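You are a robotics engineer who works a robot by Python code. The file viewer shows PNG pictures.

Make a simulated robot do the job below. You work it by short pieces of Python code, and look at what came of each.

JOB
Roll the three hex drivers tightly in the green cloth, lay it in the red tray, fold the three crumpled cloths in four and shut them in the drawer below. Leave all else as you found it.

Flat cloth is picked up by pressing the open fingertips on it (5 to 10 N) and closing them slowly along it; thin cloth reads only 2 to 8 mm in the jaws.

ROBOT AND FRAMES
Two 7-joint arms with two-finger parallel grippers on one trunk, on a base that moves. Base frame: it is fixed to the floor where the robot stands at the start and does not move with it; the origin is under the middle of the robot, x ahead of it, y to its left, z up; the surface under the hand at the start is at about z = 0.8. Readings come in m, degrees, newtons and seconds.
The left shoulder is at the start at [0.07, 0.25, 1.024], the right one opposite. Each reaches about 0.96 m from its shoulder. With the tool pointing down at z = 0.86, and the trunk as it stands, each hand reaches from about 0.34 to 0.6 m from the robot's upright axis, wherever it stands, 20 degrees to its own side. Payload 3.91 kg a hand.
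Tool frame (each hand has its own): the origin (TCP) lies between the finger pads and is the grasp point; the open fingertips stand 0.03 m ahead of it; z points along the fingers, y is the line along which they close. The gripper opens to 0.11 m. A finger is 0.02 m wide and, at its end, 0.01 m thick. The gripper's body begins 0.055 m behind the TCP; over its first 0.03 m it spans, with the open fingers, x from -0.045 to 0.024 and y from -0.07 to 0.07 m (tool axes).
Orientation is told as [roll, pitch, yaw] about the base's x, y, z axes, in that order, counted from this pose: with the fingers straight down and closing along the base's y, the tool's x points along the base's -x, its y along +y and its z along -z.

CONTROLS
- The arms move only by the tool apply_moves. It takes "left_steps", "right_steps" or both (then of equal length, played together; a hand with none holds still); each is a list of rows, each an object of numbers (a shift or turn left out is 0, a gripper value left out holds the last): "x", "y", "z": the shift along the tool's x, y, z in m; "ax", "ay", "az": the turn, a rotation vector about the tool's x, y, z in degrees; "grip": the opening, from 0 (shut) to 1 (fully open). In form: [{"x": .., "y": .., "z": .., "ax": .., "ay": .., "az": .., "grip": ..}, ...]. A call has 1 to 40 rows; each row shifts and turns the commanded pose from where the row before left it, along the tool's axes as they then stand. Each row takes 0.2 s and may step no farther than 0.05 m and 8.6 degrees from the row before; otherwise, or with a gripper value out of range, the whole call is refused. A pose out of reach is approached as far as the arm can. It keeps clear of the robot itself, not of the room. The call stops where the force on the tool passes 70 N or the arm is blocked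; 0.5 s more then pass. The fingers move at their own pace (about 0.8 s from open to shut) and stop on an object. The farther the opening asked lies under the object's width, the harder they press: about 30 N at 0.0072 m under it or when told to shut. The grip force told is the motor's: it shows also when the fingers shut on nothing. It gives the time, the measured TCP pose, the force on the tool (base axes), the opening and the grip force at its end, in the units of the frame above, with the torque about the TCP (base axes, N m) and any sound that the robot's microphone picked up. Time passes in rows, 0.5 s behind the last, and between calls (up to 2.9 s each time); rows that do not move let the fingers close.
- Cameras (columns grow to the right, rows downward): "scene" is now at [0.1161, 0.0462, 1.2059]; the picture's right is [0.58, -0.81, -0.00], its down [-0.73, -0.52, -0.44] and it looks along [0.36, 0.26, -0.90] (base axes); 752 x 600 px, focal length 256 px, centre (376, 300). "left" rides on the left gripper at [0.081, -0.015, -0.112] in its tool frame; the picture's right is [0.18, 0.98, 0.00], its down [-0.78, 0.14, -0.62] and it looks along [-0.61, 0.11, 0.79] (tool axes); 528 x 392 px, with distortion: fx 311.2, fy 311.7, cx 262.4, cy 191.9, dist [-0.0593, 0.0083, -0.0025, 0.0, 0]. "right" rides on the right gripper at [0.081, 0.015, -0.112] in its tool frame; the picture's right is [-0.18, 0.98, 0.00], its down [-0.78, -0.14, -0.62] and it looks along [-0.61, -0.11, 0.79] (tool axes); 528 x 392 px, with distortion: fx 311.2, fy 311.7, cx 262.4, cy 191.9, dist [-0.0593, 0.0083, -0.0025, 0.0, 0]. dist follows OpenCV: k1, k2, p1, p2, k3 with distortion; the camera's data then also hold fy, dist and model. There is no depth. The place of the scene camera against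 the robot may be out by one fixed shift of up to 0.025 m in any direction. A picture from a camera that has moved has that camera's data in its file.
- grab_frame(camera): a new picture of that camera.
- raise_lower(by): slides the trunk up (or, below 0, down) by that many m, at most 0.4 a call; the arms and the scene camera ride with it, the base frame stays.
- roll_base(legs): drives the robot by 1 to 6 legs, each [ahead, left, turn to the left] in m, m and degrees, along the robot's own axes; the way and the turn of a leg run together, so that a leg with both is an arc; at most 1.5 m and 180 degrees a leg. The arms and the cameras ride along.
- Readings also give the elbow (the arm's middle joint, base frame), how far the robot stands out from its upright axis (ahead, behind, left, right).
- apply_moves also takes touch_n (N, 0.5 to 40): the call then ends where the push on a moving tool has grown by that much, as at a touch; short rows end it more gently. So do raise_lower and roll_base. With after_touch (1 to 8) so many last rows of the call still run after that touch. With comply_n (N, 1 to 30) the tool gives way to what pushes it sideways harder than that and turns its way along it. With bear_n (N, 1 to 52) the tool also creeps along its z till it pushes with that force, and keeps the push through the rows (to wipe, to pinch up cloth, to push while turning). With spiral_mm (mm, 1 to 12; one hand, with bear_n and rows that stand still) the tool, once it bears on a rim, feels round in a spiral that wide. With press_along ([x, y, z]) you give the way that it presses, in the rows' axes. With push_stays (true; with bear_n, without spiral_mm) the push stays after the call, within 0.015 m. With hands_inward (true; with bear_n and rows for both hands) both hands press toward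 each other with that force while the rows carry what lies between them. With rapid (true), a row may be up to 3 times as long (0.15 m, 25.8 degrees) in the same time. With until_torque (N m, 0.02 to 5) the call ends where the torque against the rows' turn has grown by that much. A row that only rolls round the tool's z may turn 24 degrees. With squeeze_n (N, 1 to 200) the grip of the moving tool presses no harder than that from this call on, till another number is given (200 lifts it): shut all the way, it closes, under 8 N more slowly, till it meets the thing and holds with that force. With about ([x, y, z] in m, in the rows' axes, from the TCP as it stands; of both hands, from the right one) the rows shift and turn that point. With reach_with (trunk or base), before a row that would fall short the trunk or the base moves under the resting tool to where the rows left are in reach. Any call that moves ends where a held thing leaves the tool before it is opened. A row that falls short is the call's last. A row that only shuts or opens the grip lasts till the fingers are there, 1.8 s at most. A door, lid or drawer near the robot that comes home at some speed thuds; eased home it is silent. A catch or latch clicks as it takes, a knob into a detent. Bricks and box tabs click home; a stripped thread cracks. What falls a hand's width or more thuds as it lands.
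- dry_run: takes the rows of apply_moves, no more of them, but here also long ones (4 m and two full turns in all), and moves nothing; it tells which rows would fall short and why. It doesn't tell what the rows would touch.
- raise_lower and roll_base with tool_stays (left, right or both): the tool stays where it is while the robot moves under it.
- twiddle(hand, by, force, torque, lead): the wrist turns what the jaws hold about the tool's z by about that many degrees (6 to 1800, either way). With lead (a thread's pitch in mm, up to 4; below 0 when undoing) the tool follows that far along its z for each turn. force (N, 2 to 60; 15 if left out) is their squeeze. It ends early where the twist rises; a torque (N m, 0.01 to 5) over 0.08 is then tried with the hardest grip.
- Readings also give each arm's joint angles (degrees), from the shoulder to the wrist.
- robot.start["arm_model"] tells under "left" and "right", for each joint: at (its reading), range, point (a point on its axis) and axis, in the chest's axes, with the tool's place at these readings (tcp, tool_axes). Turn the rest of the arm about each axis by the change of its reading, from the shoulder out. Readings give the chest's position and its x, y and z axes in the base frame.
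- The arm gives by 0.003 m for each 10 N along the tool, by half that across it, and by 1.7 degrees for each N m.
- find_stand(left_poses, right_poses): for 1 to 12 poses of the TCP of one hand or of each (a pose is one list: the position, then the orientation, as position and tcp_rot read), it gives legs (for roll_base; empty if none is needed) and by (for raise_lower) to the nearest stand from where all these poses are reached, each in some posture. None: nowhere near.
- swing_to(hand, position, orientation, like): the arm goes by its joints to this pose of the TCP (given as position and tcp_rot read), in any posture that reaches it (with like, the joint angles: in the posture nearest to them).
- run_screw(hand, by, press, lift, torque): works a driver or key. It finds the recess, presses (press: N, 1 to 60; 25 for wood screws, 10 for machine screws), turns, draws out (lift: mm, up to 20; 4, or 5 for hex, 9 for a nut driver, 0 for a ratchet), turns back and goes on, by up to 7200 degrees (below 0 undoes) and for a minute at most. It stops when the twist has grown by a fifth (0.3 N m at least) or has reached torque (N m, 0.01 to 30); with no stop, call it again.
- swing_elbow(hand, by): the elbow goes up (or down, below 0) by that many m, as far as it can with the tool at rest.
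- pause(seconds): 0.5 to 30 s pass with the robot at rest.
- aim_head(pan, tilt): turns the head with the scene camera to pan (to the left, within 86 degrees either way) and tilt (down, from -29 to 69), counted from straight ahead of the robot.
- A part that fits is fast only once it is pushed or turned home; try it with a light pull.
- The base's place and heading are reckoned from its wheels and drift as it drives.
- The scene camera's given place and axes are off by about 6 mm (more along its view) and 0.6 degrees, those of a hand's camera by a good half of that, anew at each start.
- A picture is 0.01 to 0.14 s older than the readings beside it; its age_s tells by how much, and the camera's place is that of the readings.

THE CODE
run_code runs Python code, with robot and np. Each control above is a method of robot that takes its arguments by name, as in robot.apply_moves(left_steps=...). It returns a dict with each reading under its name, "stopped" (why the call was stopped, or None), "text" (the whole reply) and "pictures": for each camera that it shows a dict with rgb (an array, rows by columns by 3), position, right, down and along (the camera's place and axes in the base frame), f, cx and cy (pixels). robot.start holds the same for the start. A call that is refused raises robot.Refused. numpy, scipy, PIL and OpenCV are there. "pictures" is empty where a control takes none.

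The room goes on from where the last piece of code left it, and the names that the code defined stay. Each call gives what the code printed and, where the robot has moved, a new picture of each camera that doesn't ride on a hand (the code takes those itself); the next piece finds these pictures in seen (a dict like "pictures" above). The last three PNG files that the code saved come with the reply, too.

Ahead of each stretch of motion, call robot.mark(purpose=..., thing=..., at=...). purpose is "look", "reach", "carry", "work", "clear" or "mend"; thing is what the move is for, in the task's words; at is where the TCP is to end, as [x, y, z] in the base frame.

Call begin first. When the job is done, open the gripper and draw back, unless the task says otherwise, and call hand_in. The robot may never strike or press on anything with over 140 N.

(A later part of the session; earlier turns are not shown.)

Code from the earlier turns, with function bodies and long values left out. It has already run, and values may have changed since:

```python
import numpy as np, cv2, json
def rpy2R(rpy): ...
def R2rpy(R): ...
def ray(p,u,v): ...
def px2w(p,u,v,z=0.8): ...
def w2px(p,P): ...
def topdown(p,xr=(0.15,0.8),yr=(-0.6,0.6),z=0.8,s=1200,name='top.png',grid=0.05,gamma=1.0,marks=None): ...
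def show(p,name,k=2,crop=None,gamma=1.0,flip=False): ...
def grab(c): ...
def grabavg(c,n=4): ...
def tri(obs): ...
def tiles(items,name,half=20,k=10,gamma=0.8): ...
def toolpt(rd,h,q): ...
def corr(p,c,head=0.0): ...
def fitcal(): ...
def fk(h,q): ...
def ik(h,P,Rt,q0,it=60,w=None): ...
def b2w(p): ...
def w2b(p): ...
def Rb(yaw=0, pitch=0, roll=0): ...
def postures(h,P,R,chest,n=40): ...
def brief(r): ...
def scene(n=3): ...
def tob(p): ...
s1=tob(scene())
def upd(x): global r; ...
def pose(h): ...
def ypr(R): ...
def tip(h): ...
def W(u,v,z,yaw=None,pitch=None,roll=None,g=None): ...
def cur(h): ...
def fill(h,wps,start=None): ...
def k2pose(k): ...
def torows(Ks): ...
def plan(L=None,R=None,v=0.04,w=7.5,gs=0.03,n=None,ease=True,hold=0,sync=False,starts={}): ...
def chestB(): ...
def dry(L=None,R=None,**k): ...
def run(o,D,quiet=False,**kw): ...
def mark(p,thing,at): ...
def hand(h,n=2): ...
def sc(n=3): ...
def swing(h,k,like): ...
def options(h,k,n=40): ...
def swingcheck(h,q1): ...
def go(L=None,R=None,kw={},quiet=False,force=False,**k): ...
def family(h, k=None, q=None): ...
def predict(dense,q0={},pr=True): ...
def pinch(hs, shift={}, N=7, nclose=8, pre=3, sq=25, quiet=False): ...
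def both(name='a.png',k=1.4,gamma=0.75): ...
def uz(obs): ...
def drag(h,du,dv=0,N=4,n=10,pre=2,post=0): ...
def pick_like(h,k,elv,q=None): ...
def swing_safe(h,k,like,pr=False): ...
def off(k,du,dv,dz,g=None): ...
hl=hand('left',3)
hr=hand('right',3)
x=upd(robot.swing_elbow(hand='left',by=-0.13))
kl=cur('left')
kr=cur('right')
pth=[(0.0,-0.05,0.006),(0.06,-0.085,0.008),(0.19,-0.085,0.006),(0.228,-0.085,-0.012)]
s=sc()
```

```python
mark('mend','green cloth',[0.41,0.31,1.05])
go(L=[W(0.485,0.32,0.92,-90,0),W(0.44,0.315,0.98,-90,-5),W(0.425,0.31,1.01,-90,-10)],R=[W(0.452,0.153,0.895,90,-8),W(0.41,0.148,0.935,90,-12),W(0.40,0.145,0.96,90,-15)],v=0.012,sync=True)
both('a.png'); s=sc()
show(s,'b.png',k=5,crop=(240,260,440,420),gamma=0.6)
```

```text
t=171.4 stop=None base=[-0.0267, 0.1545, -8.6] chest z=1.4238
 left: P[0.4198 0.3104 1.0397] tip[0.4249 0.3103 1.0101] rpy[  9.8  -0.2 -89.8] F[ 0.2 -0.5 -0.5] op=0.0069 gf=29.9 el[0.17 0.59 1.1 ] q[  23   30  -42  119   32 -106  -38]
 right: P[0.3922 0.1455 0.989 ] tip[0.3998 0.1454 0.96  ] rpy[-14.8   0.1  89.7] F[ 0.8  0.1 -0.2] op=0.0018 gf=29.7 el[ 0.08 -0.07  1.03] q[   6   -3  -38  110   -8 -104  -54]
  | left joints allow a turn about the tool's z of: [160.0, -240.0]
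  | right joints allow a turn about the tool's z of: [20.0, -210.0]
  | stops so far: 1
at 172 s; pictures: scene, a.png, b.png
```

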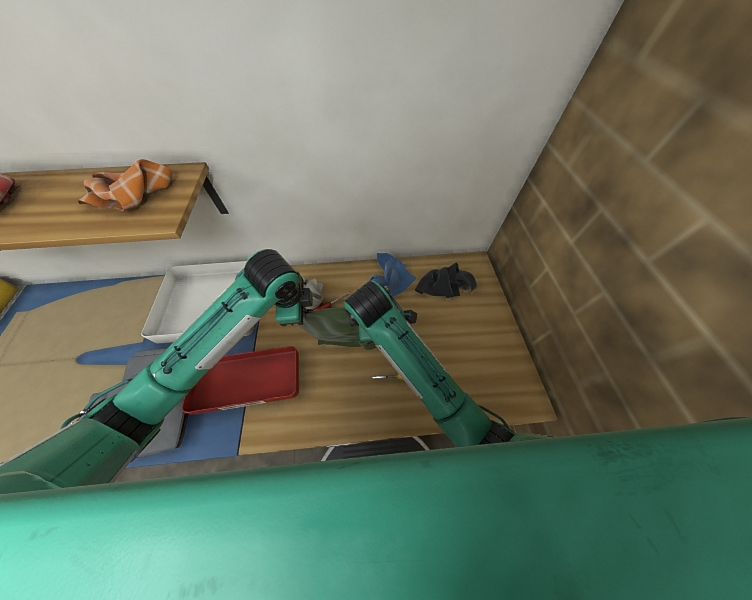

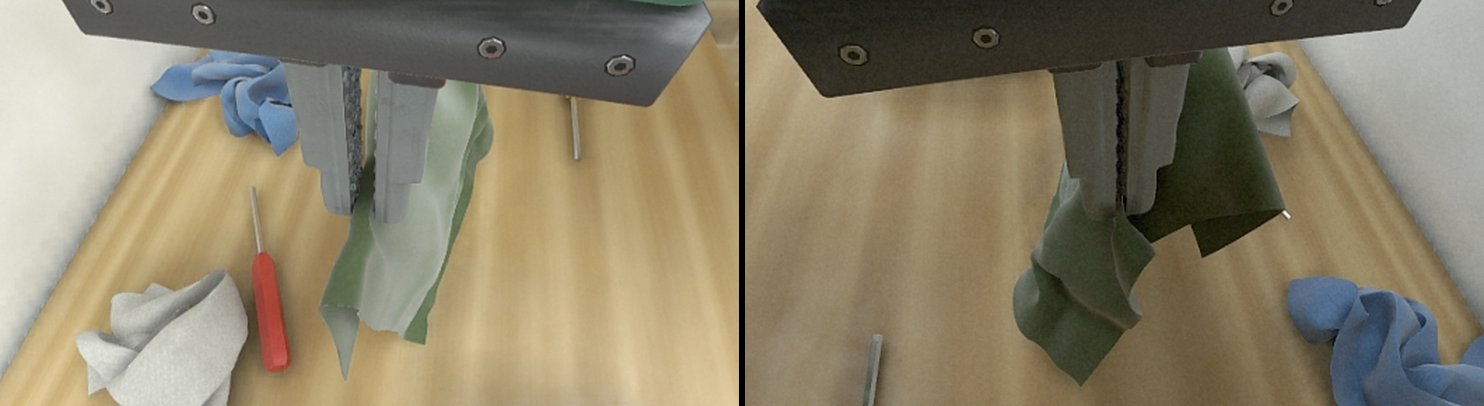

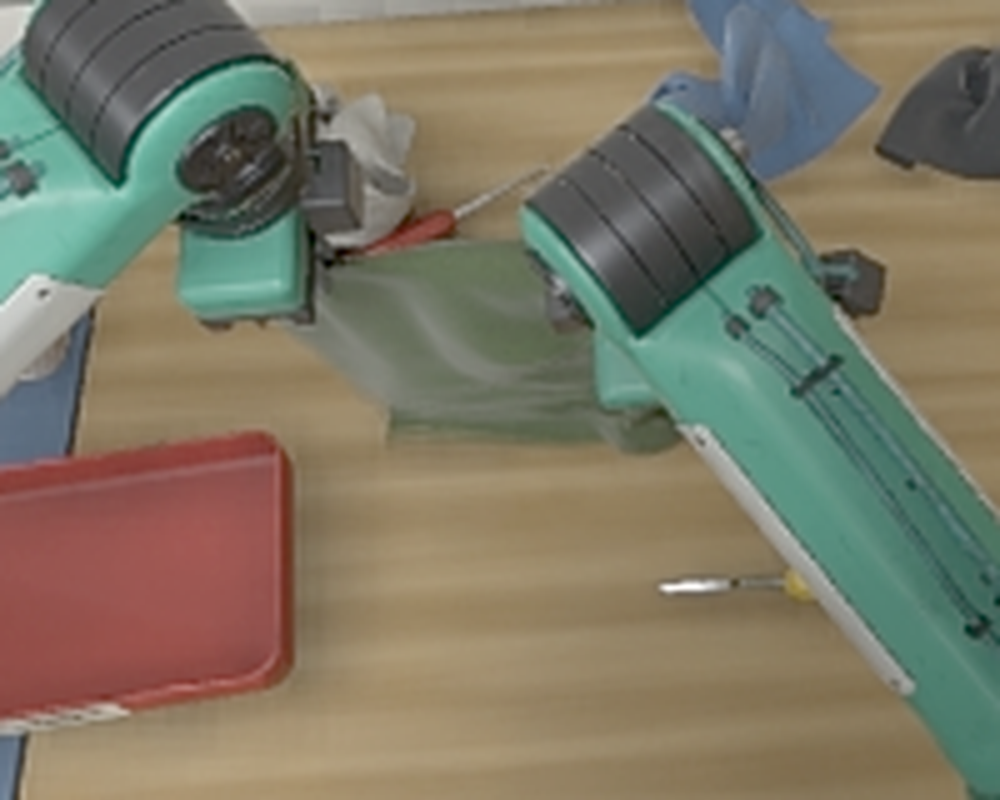

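```python
mark('clear','green cloth',[0.36,-0.17,0.93])
go(R=[W(None,None,None,g=0.03)],n=2,hold=1,ease=False,quiet=True)
mark('mend','green cloth',[0.56,0.085,1.04])
o,D=dry(L=[W(0.43,0.31,1.045),W(0.5,0.2,1.055,-90,-8),W(0.562,0.085,1.05,-90,-8)],R=[W(0.385,0.11,0.985),W(0.32,-0.05,0.95,80,-12),W(0.30,-0.11,0.92,75,-10)],v=0.03)
```

```text
12 rows: every row is in reach
 model left err 0.0 elbow v 0.37 0.59 zmin 1.11 j6 112 end [0.32 0.37 1.16] [  46.   -2.  -51.   79.   29. -105.  -37.]
 model right err 0.0002 elbow v -0.22 -0.07 zmin 1.02 j6 108 end [-0.08 -0.22  1.06] [-18.  18.  -9. 128.  11. -96. -57.]
  shelf distance 0.21
at 174 s; pictures: scene
```

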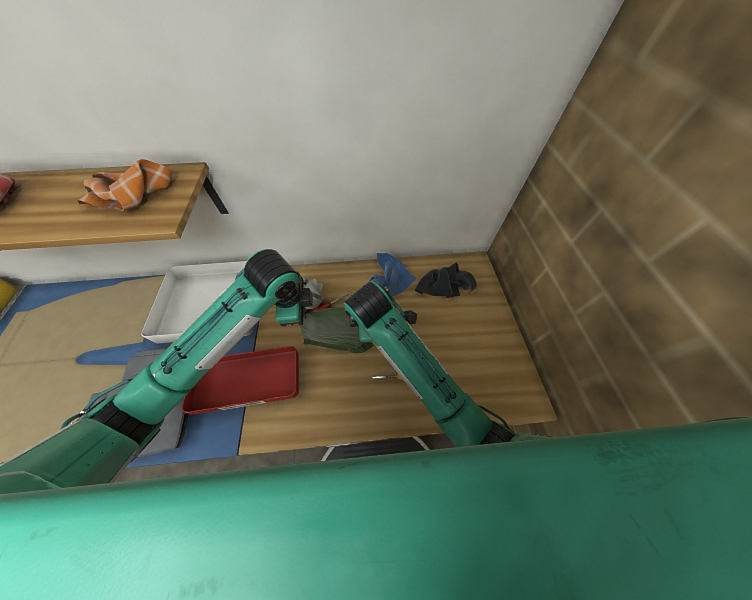

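```python
go(L=[W(0.43,0.31,1.045),W(0.5,0.2,1.055,-90,-8),W(0.562,0.085,1.05,-90,-8)],R=[W(0.38,0.11,0.985),W(0.32,-0.05,0.95,80,-12),W(0.30,-0.11,0.92,75,-10)],v=0.022)
both('a.png'); s=sc()
show(s,'b.png',k=5,crop=(290,220,500,400),gamma=0.6)
```

```text
t=179.0 stop=None base=[-0.0267, 0.1545, -8.6] chest z=1.4237
 left: P[0.5559 0.0848 1.0798] tip[0.5601 0.0847 1.0501] rpy[  8.1   0.  -90.2] F[ 0.3 -0.5 -0.6] op=0.0069 gf=30.3 el[0.35 0.4  1.2 ] q[  54    3  -63   80   42 -100  -28]
 right: P[ 0.2954 -0.1096  0.9486] tip[ 0.3006 -0.1095  0.919 ] rpy[-9.5 -2.7 75. ] F[ 0.5 -0.2 -0.2] op=0.03 gf=0.0 el[-0.08 -0.22  1.06] q[-18  17  -9 128  11 -96 -57]
  | left joints allow a turn about the tool's z of: [160.0, -150.0]
  | right joints allow a turn about the tool's z of: [70.0, -170.0]
  | stops so far: 1
at 179 s; pictures: scene, a.png, b.png
```

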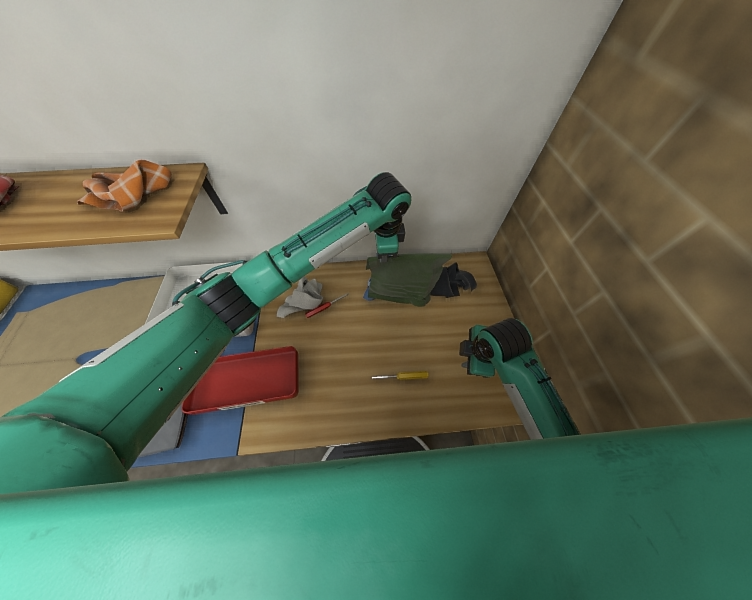

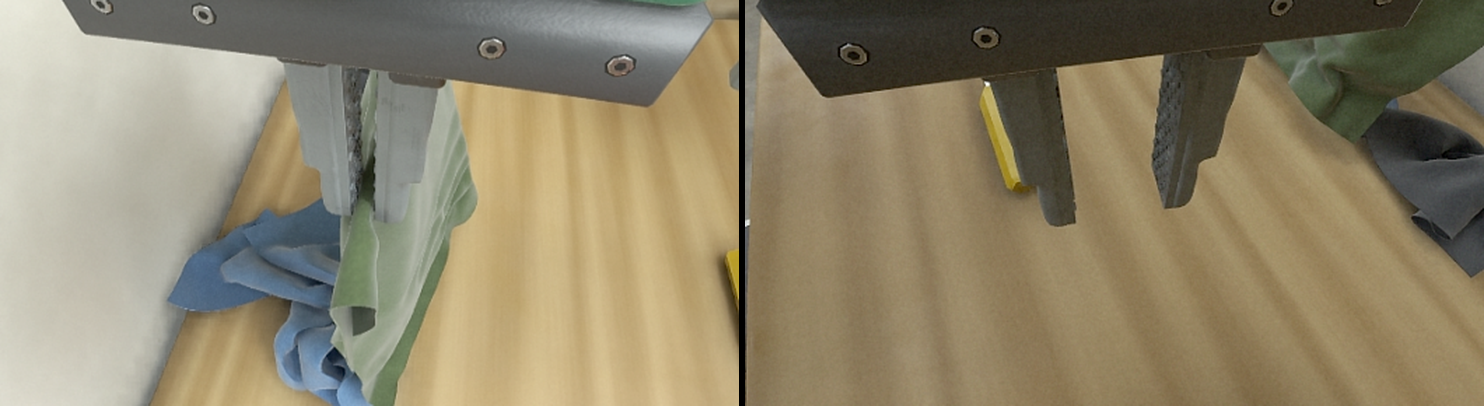

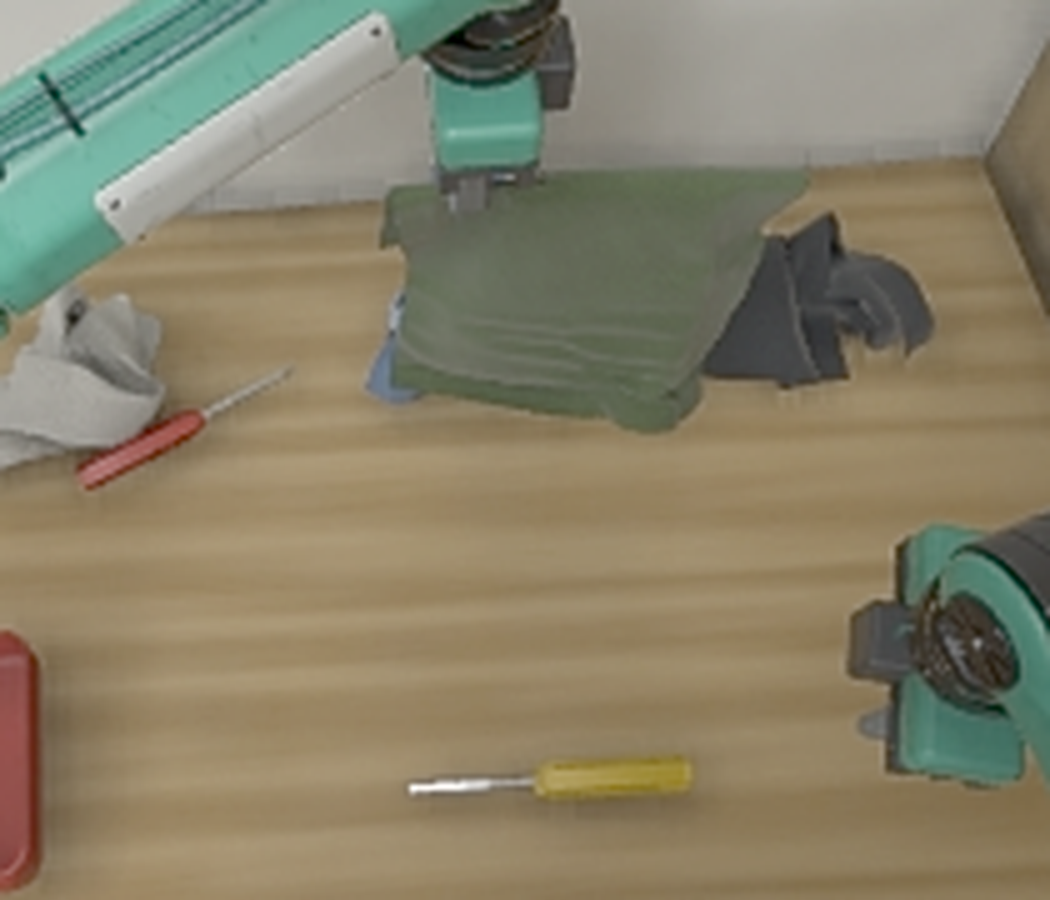

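```python
mark('mend','green cloth',[0.338,0.085,0.81])
go(L=[W(0.553,0.085,1.02,-90,-7),W(0.47,0.085,0.94,-90,-4),W(0.39,0.085,0.868,-90,-1),W(0.345,0.085,0.835,-90,0)],v=0.018)
both('a.png'); s=sc()
topdown(s,xr=(0.25,0.65),yr=(-0.2,0.25),z=0.802,s=2200,name='c.png',grid=0.02,gamma=0.65)
```

```text
t=183.7 stop=None base=[-0.0267, 0.1545, -8.6] chest z=1.4236
 left: P[0.3455 0.0851 0.865 ] tip[0.3456 0.0851 0.835 ] rpy[  0.3  -0.1 -90. ] F[ 0.2 -0.6 -0.7] op=0.0069 gf=30.2 el[0.22 0.44 1.08] q[ 30   8 -75  88  30 -89 -18]
 right: P[ 0.2955 -0.1097  0.9485] tip[ 0.3006 -0.1097  0.9189] rpy[-9.5 -2.6 75. ] F[ 0.4 -0.1  0. ] op=0.03 gf=0.1 el[-0.08 -0.22  1.06] q[-18  17  -9 128  11 -96 -57]
  | left joints allow a turn about the tool's z of: [190.0, -140.0]
  | stops so far: 1
at 184 s; pictures: scene, a.png, c.png
```

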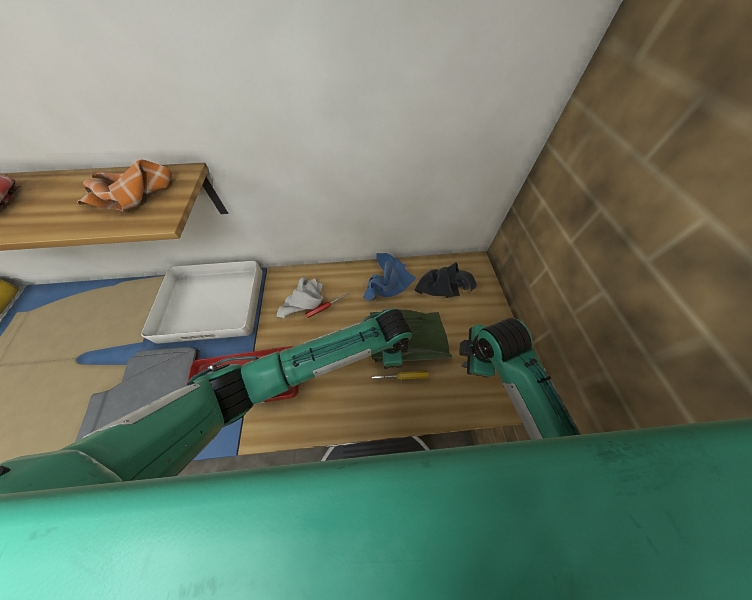

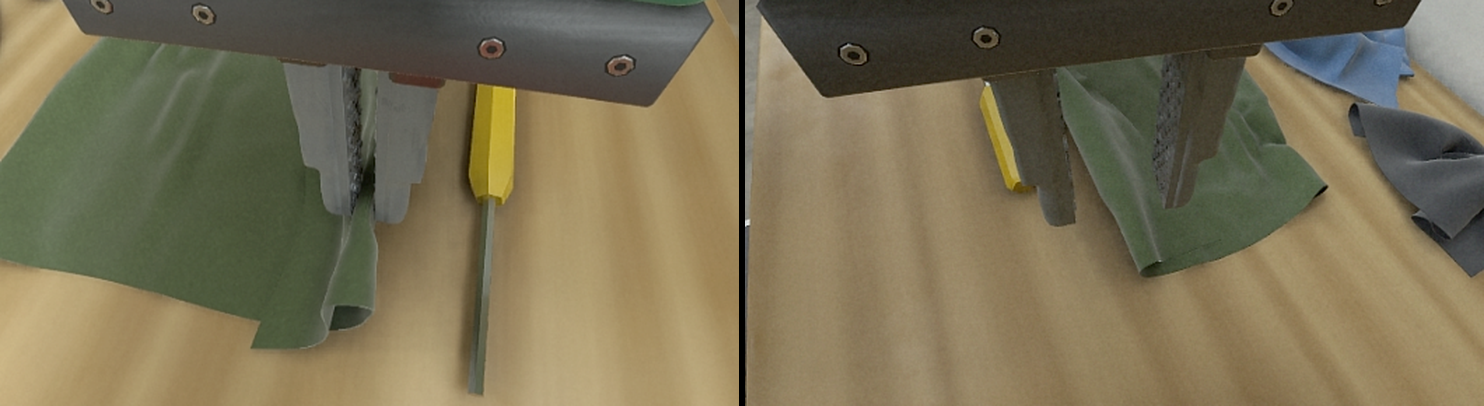

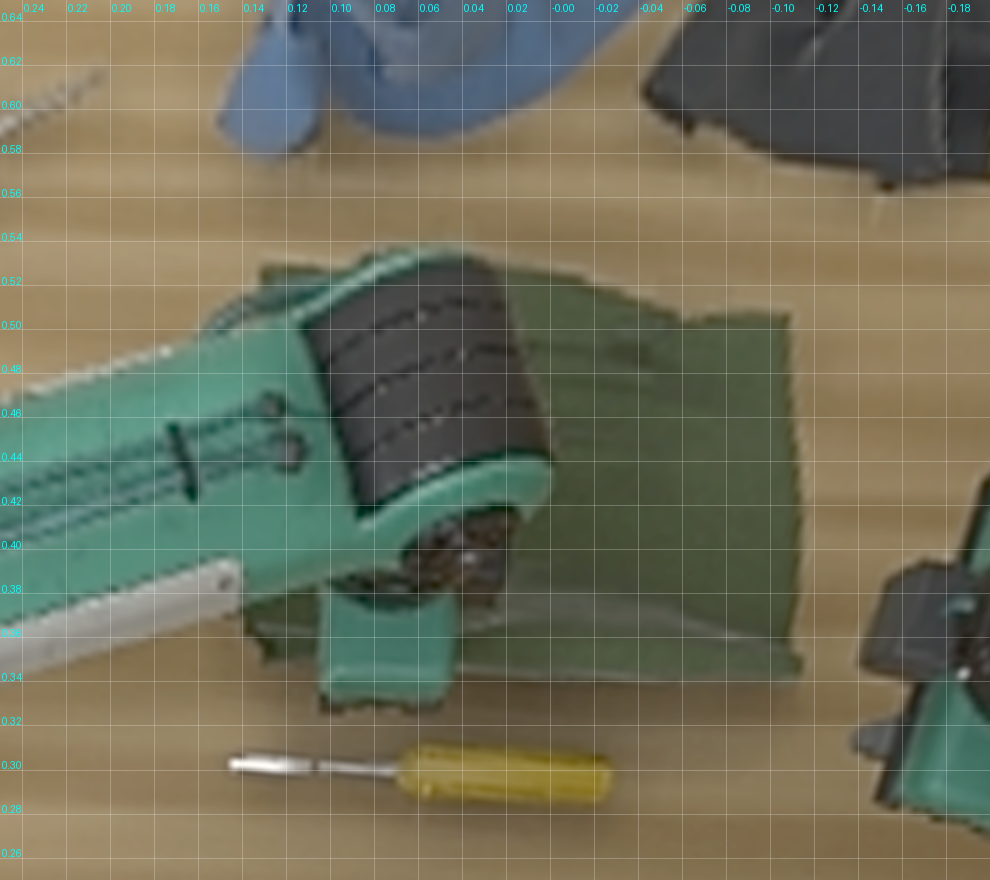

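```python
go(L=[W(0.337,0.085,0.82),W(0.335,0.085,0.805)],v=0.004,ease=False,kw=dict(touch_n=2.5))
mark('clear','green cloth',[0.335,0.085,0.86])
go(L=[W(None,None,None,g=0.022)],n=3,hold=1,ease=False,quiet=True)
mark('reach','red tray',[0.34,0.38,0.83])
go(L=[W(0.335,0.087,0.85),W(0.345,0.16,0.90,-80,0,0,0.03)],quiet=True)
both('a.png'); s=sc(); hl=hand('left')
topdown(s,xr=(0.25,0.65),yr=(-0.2,0.25),z=0.802,s=2200,name='c.png',grid=0.02,gamma=0.65)
topdown(hl,xr=(0.28,0.58),yr=(-0.15,0.18),z=0.802,s=3000,name='b.png',grid=0.02,gamma=0.65)
```

```text
t=186.5 stop=None base=[-0.0267, 0.1545, -8.6] chest z=1.4236
 left: P[0.335  0.0849 0.8355] tip[0.3352 0.0847 0.8055] rpy[  0.4  -0.3 -90. ] F[0.3 0.1 1.6] op=0.0069 gf=30.2 el[0.21 0.43 1.07] q[ 28   8 -76  85  29 -85 -18]
 right: P[ 0.2954 -0.1096  0.9486] tip[ 0.3005 -0.1096  0.919 ] rpy[-9.5 -2.6 75. ] F[ 0.4 -0.2  0. ] op=0.03 gf=0.0 el[-0.08 -0.22  1.06] q[-18  17  -9 128  11 -96 -57]
  | left joints allow a turn about the tool's z of: [190.0, -150.0]
  | stops so far: 1
at 194 s; pictures: scene, a.png, c.png, b.png
```

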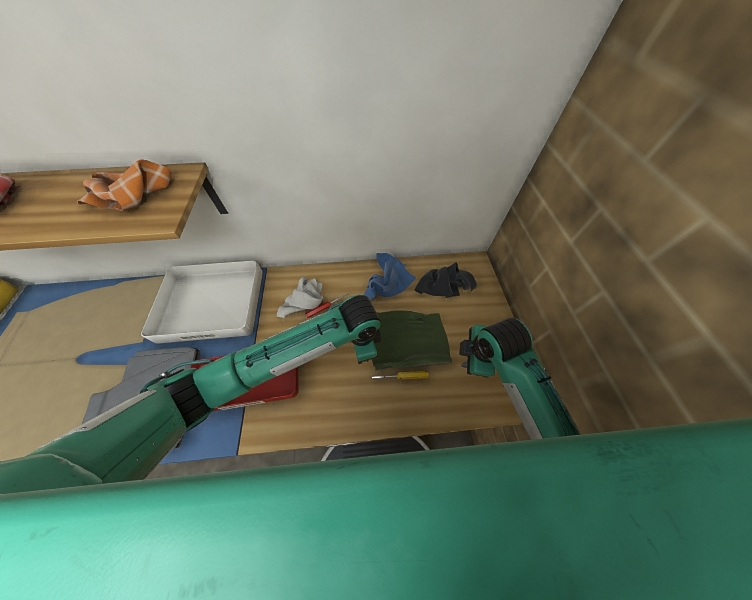

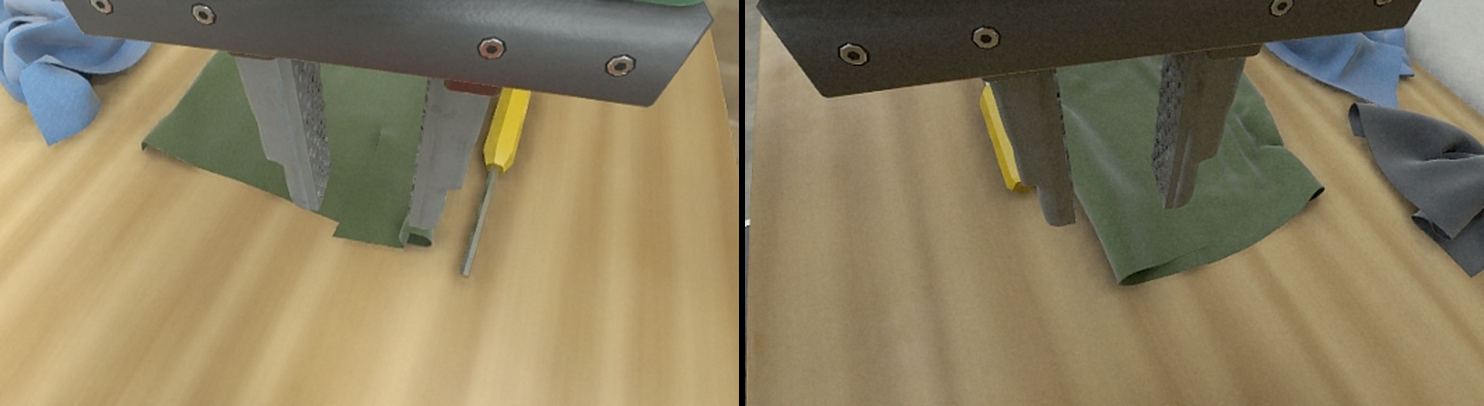

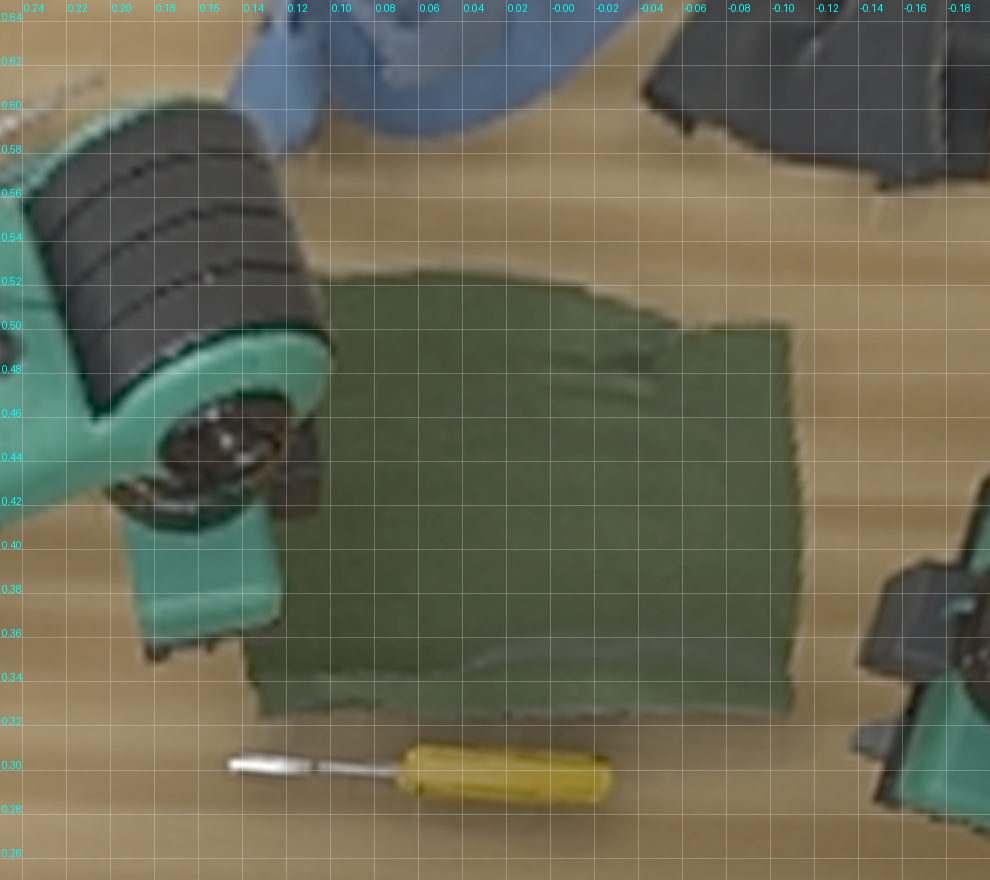

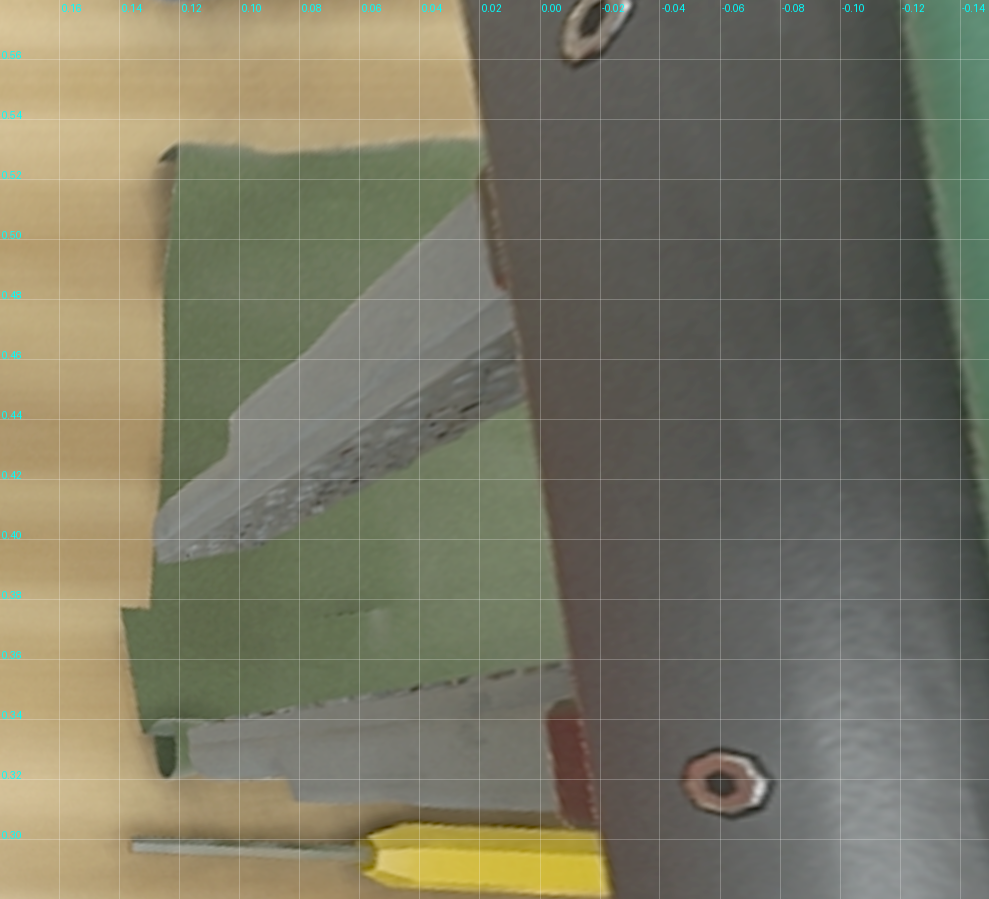

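```python
mark('mend','red tray',[0.338,0.39,0.812])
go(L=[W(0.34,0.33,0.90,-86,0,0,0.07),W(0.338,0.392,0.86,-87,0,0,0.08)],quiet=True)
hl=hand('left')
topdown(hl,xr=(0.22,0.46),yr=(0.3,0.5),z=0.835,s=3000,name='b.png',grid=0.02,gamma=0.8)
```

```text
at 197 s; pictures: scene, b.png
```

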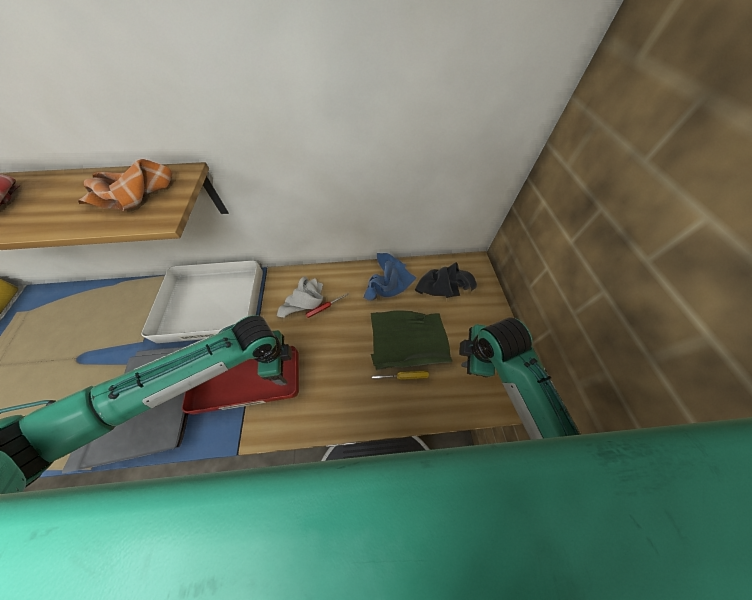

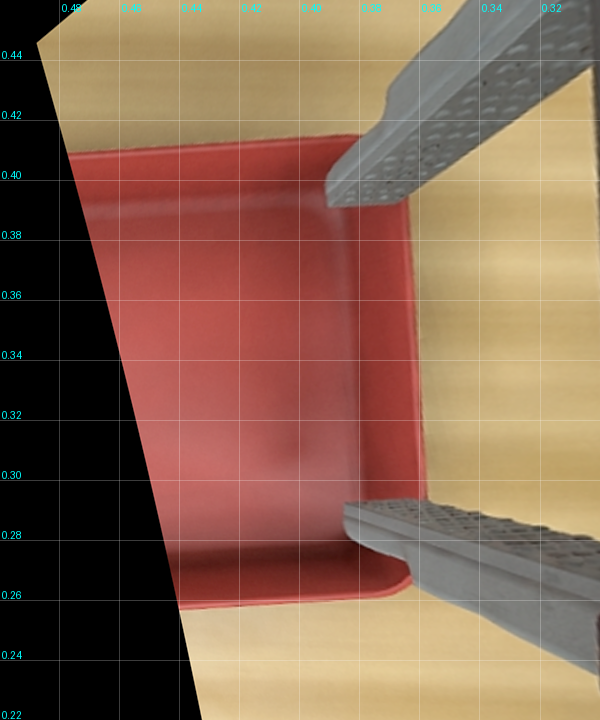

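```python
go(L=[W(0.339,0.386,0.814)],v=0.02,quiet=True)
mark('mend','red tray',[0.285,0.189,0.814])
go(L=[W(0.339,0.372,0.814),W(0.29,0.22,0.814,-89),W(0.285,0.189,0.814,-90)],v=0.016)
hl=hand('left'); s=sc()
topdown(hl,xr=(0.18,0.42),yr=(0.12,0.3),z=0.835,s=3000,name='b.png',grid=0.02,gamma=0.8)
topdown(s,xr=(0.1,0.65),yr=(-0.1,1.1),z=0.81,s=1200,name='c.png',grid=0.05,gamma=0.7)
```

```text
t=201.9 stop=None base=[-0.0267, 0.1545, -8.6] chest z=1.4234
 left: P[0.2839 0.19   0.8437] tip[0.2838 0.1902 0.8137] rpy[ -0.1   0.3 -90.3] F[ 0.3 -0.4 -0.3] op=0.081 gf=0.1 el[0.16 0.54 1.07] q[ 21  23 -74 102  26 -87 -19]
 right: P[ 0.2951 -0.1093  0.9487] tip[ 0.3002 -0.1093  0.9191] rpy[-9.5 -2.6 75. ] F[0.4 0.1 0. ] op=0.03 gf=0.1 el[-0.08 -0.22  1.05] q[-18  17  -9 128  11 -96 -57]
  | left joints allow a turn about the tool's z of: [200.0, -180.0]
  | stops so far: 1
at 202 s; pictures: scene, b.png, c.png
```

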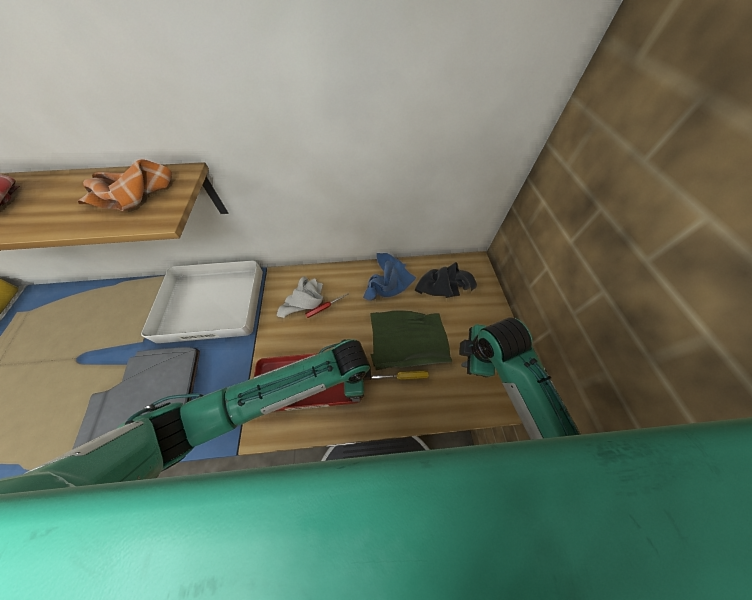

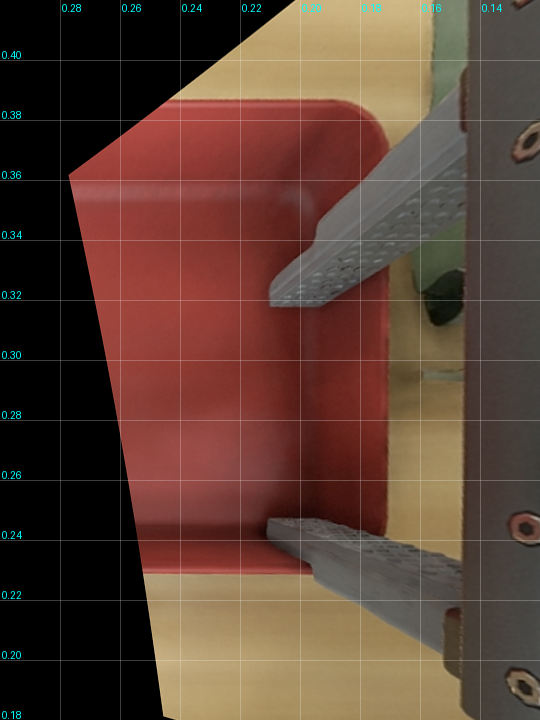

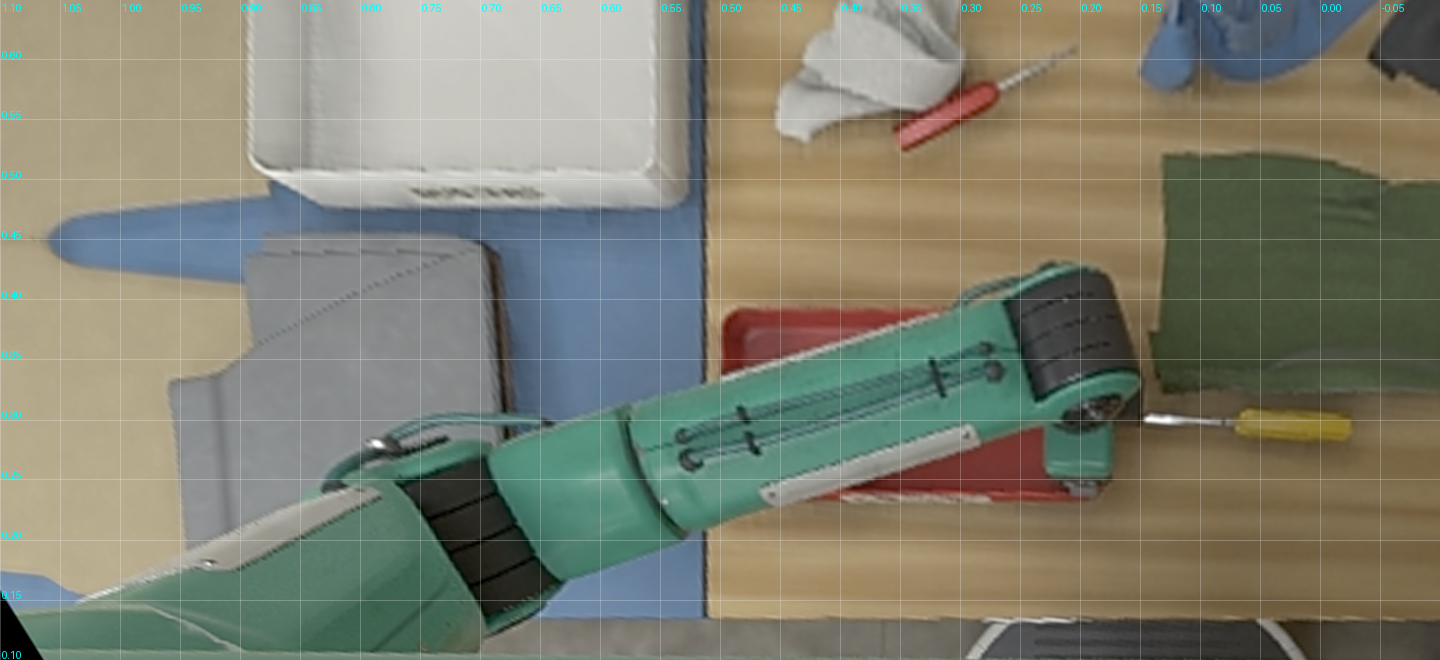

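```python
go(L=[W(0.293,0.215,0.815),W(0.293,0.31,0.815),W(0.287,0.33,0.815),W(0.266,0.33,0.815)],v=0.02,quiet=True)
mark('mend','grey garment on the next table',[0.29,0.80,0.82])
o,D=dry(L=[W(0.275,0.335,0.86),W(0.29,0.5,0.90,-80),W(0.29,0.80,0.87,-60,0,0,0.1)])
if robot.dry_run(**o)['text'].startswith('every') and not predict(D,pr=False)['bad']: run(o,D)
hl=hand('left'); s=sc()
show(hl,'b.png',k=2,flip=True)
topdown(s,xr=(0.1,0.65),yr=(-0.1,1.1),z=0.81,s=1200,name='c.png',grid=0.05,gamma=0.7)
```

```text
15 rows: every row is in reach
 model left err 0.0 elbow v 0.65 0.79 zmin 1.13 j6 82 end [0.04 0.79 1.36] [ 11.  83. -59.  86.  84. -42. -57.]
  shelf distance 0.232
t=209.3 stop=None base=[-0.0267, 0.1545, -8.6] chest z=1.4231
 left: P[0.2896 0.7999 0.8996] tip[0.2896 0.7998 0.8696] rpy[ -0.1  -0.1 -59.8] F[-0.1 -0.4 -0.1] op=0.1011 gf=0.1 el[0.04 0.8  1.37] q[ 10  84 -58  87  84 -42 -56]
 right: P[ 0.2953 -0.1082  0.9489] tip[ 0.3005 -0.1082  0.9193] rpy[-9.5 -2.5 75.1] F[0.3 0.1 0.2] op=0.03 gf=0.1 el[-0.08 -0.22  1.05] q[-18  17  -9 128  11 -96 -57]
  | left joints allow a turn about the tool's z of: [110.0, -220.0]
  | stops so far: 1
at 209 s; pictures: scene, b.png, c.png
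```

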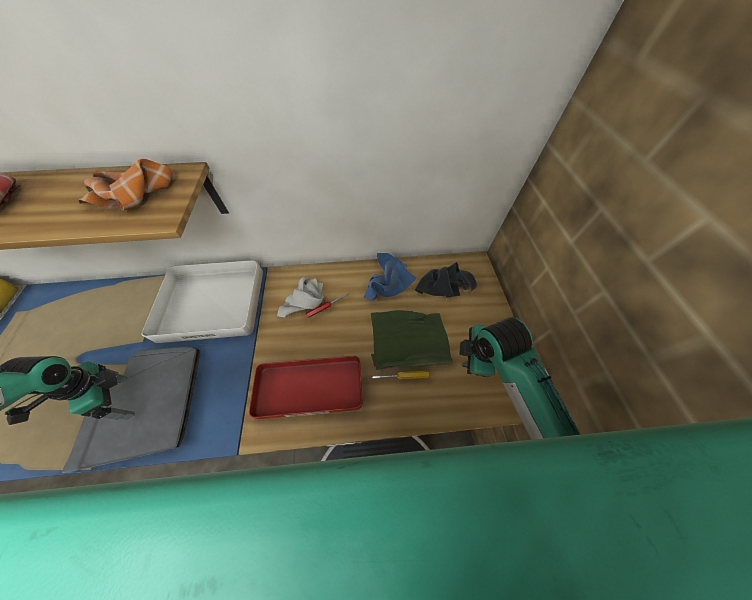

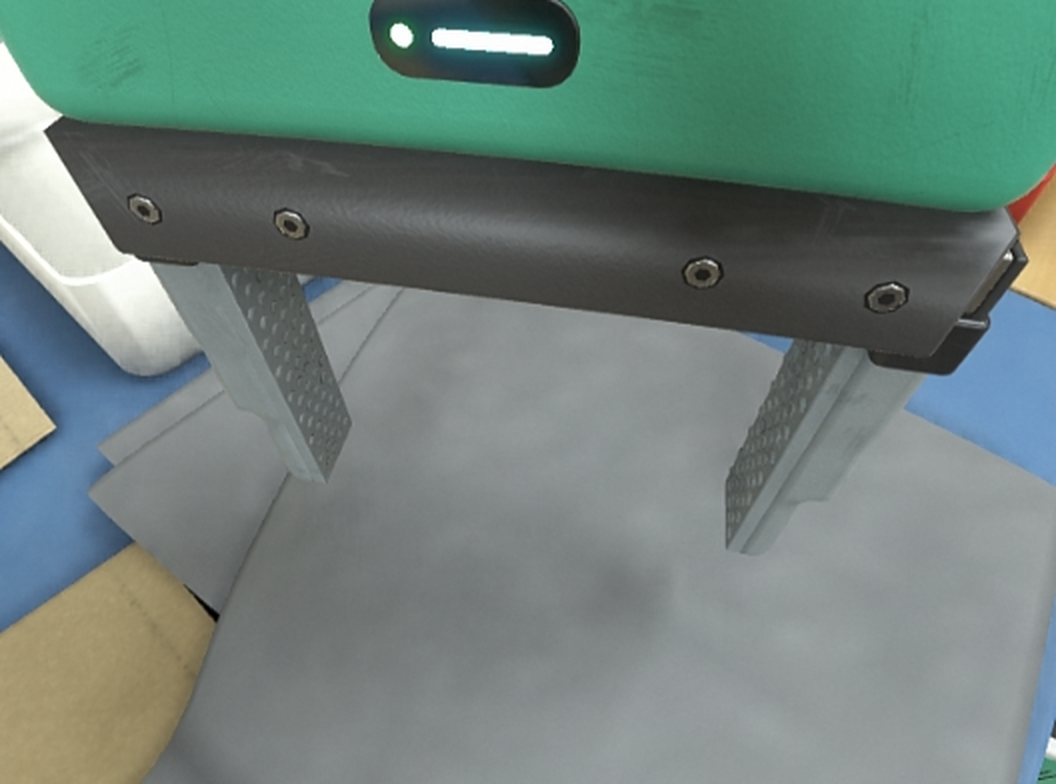

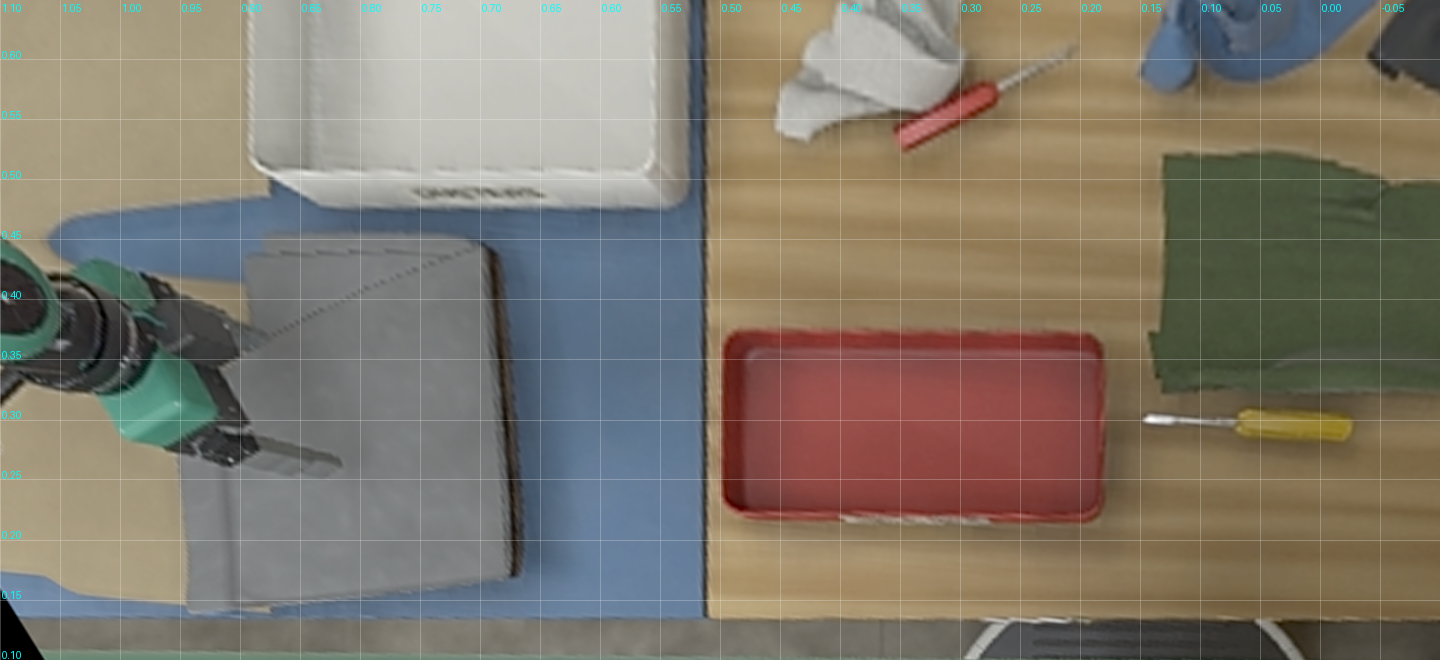

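```python
go(L=[W(0.29,0.79,0.85),W(0.29,0.785,0.805)],v=0.005,ease=False,kw=dict(touch_n=2))
k=cur('left'); Ks=[k.copy() for i in range(3)]
for i in range(1,13):
    a=k.copy(); a[0]-=0.007*i/12; a[1]-=0.122*i/12; a[3]-=4*i/12; Ks.append(a)
D={'left':np.array(Ks)}; run({'left_steps':torows(D['left'])},D,bear_n=6)
s=sc()
topdown(s,xr=(0.1,0.65),yr=(-0.1,1.1),z=0.81,s=1200,name='c.png',grid=0.05,gamma=0.7)
both('a.png')
```

```text
t=212.0 stop=stopped in row 11 (left hand): the force on the tool changed by as much as was asked; the commanded pose now lies on the row's line, as far along as the tool got base=[-0.0267, 0.1545, -8.6] chest z=1.423
 left: P[0.2892 0.7868 0.8597] tip[0.2892 0.7866 0.8297] rpy[ -0.3  -0.2 -59.8] F[-0.6 -1.2  2.2] op=0.1011 gf=0.9 el[0.05 0.79 1.33] q[  9  79 -58  84  81 -42 -55]
 right: P[ 0.2953 -0.1083  0.9488] tip[ 0.3004 -0.1083  0.9192] rpy[-9.5 -2.6 75. ] F[ 0.3 -0.1  0.2] op=0.03 gf=0.0 el[-0.08 -0.22  1.05] q[-18  17  -9 128  11 -96 -57]
  | left joints allow a turn about the tool's z of: [110.0, -220.0]
  | stops so far: 1
  | stopped in row 11 (left hand): the force on the tool changed by as much as was asked; the commanded pose now lies on the row's line, as far along as the tool got
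t=215.2 stop=None base=[-0.0267, 0.1545, -8.6] chest z=1.4231
 left: P[0.2824 0.6665 0.8599] tip[0.2823 0.6665 0.8299] rpy[ -0.2   0.1 -63.9] F[0.1 5.  5.8] op=0.1005 gf=0.0 el[0.05 0.78 1.31] q[  9  76 -59 100  60 -47 -33]
 right: P[ 0.2952 -0.1082  0.949 ] tip[ 0.3003 -0.1082  0.9194] rpy[-9.5 -2.6 75.1] F[ 0.5 -0.   0. ] op=0.03 gf=0.0 el[-0.08 -0.22  1.05] q[-18  17  -9 128  11 -96 -57]
  | left joints allow a turn about the tool's z of: [140.0, -290.0]
  | stops so far: 1
at 215 s; pictures: scene, c.png, a.png
```

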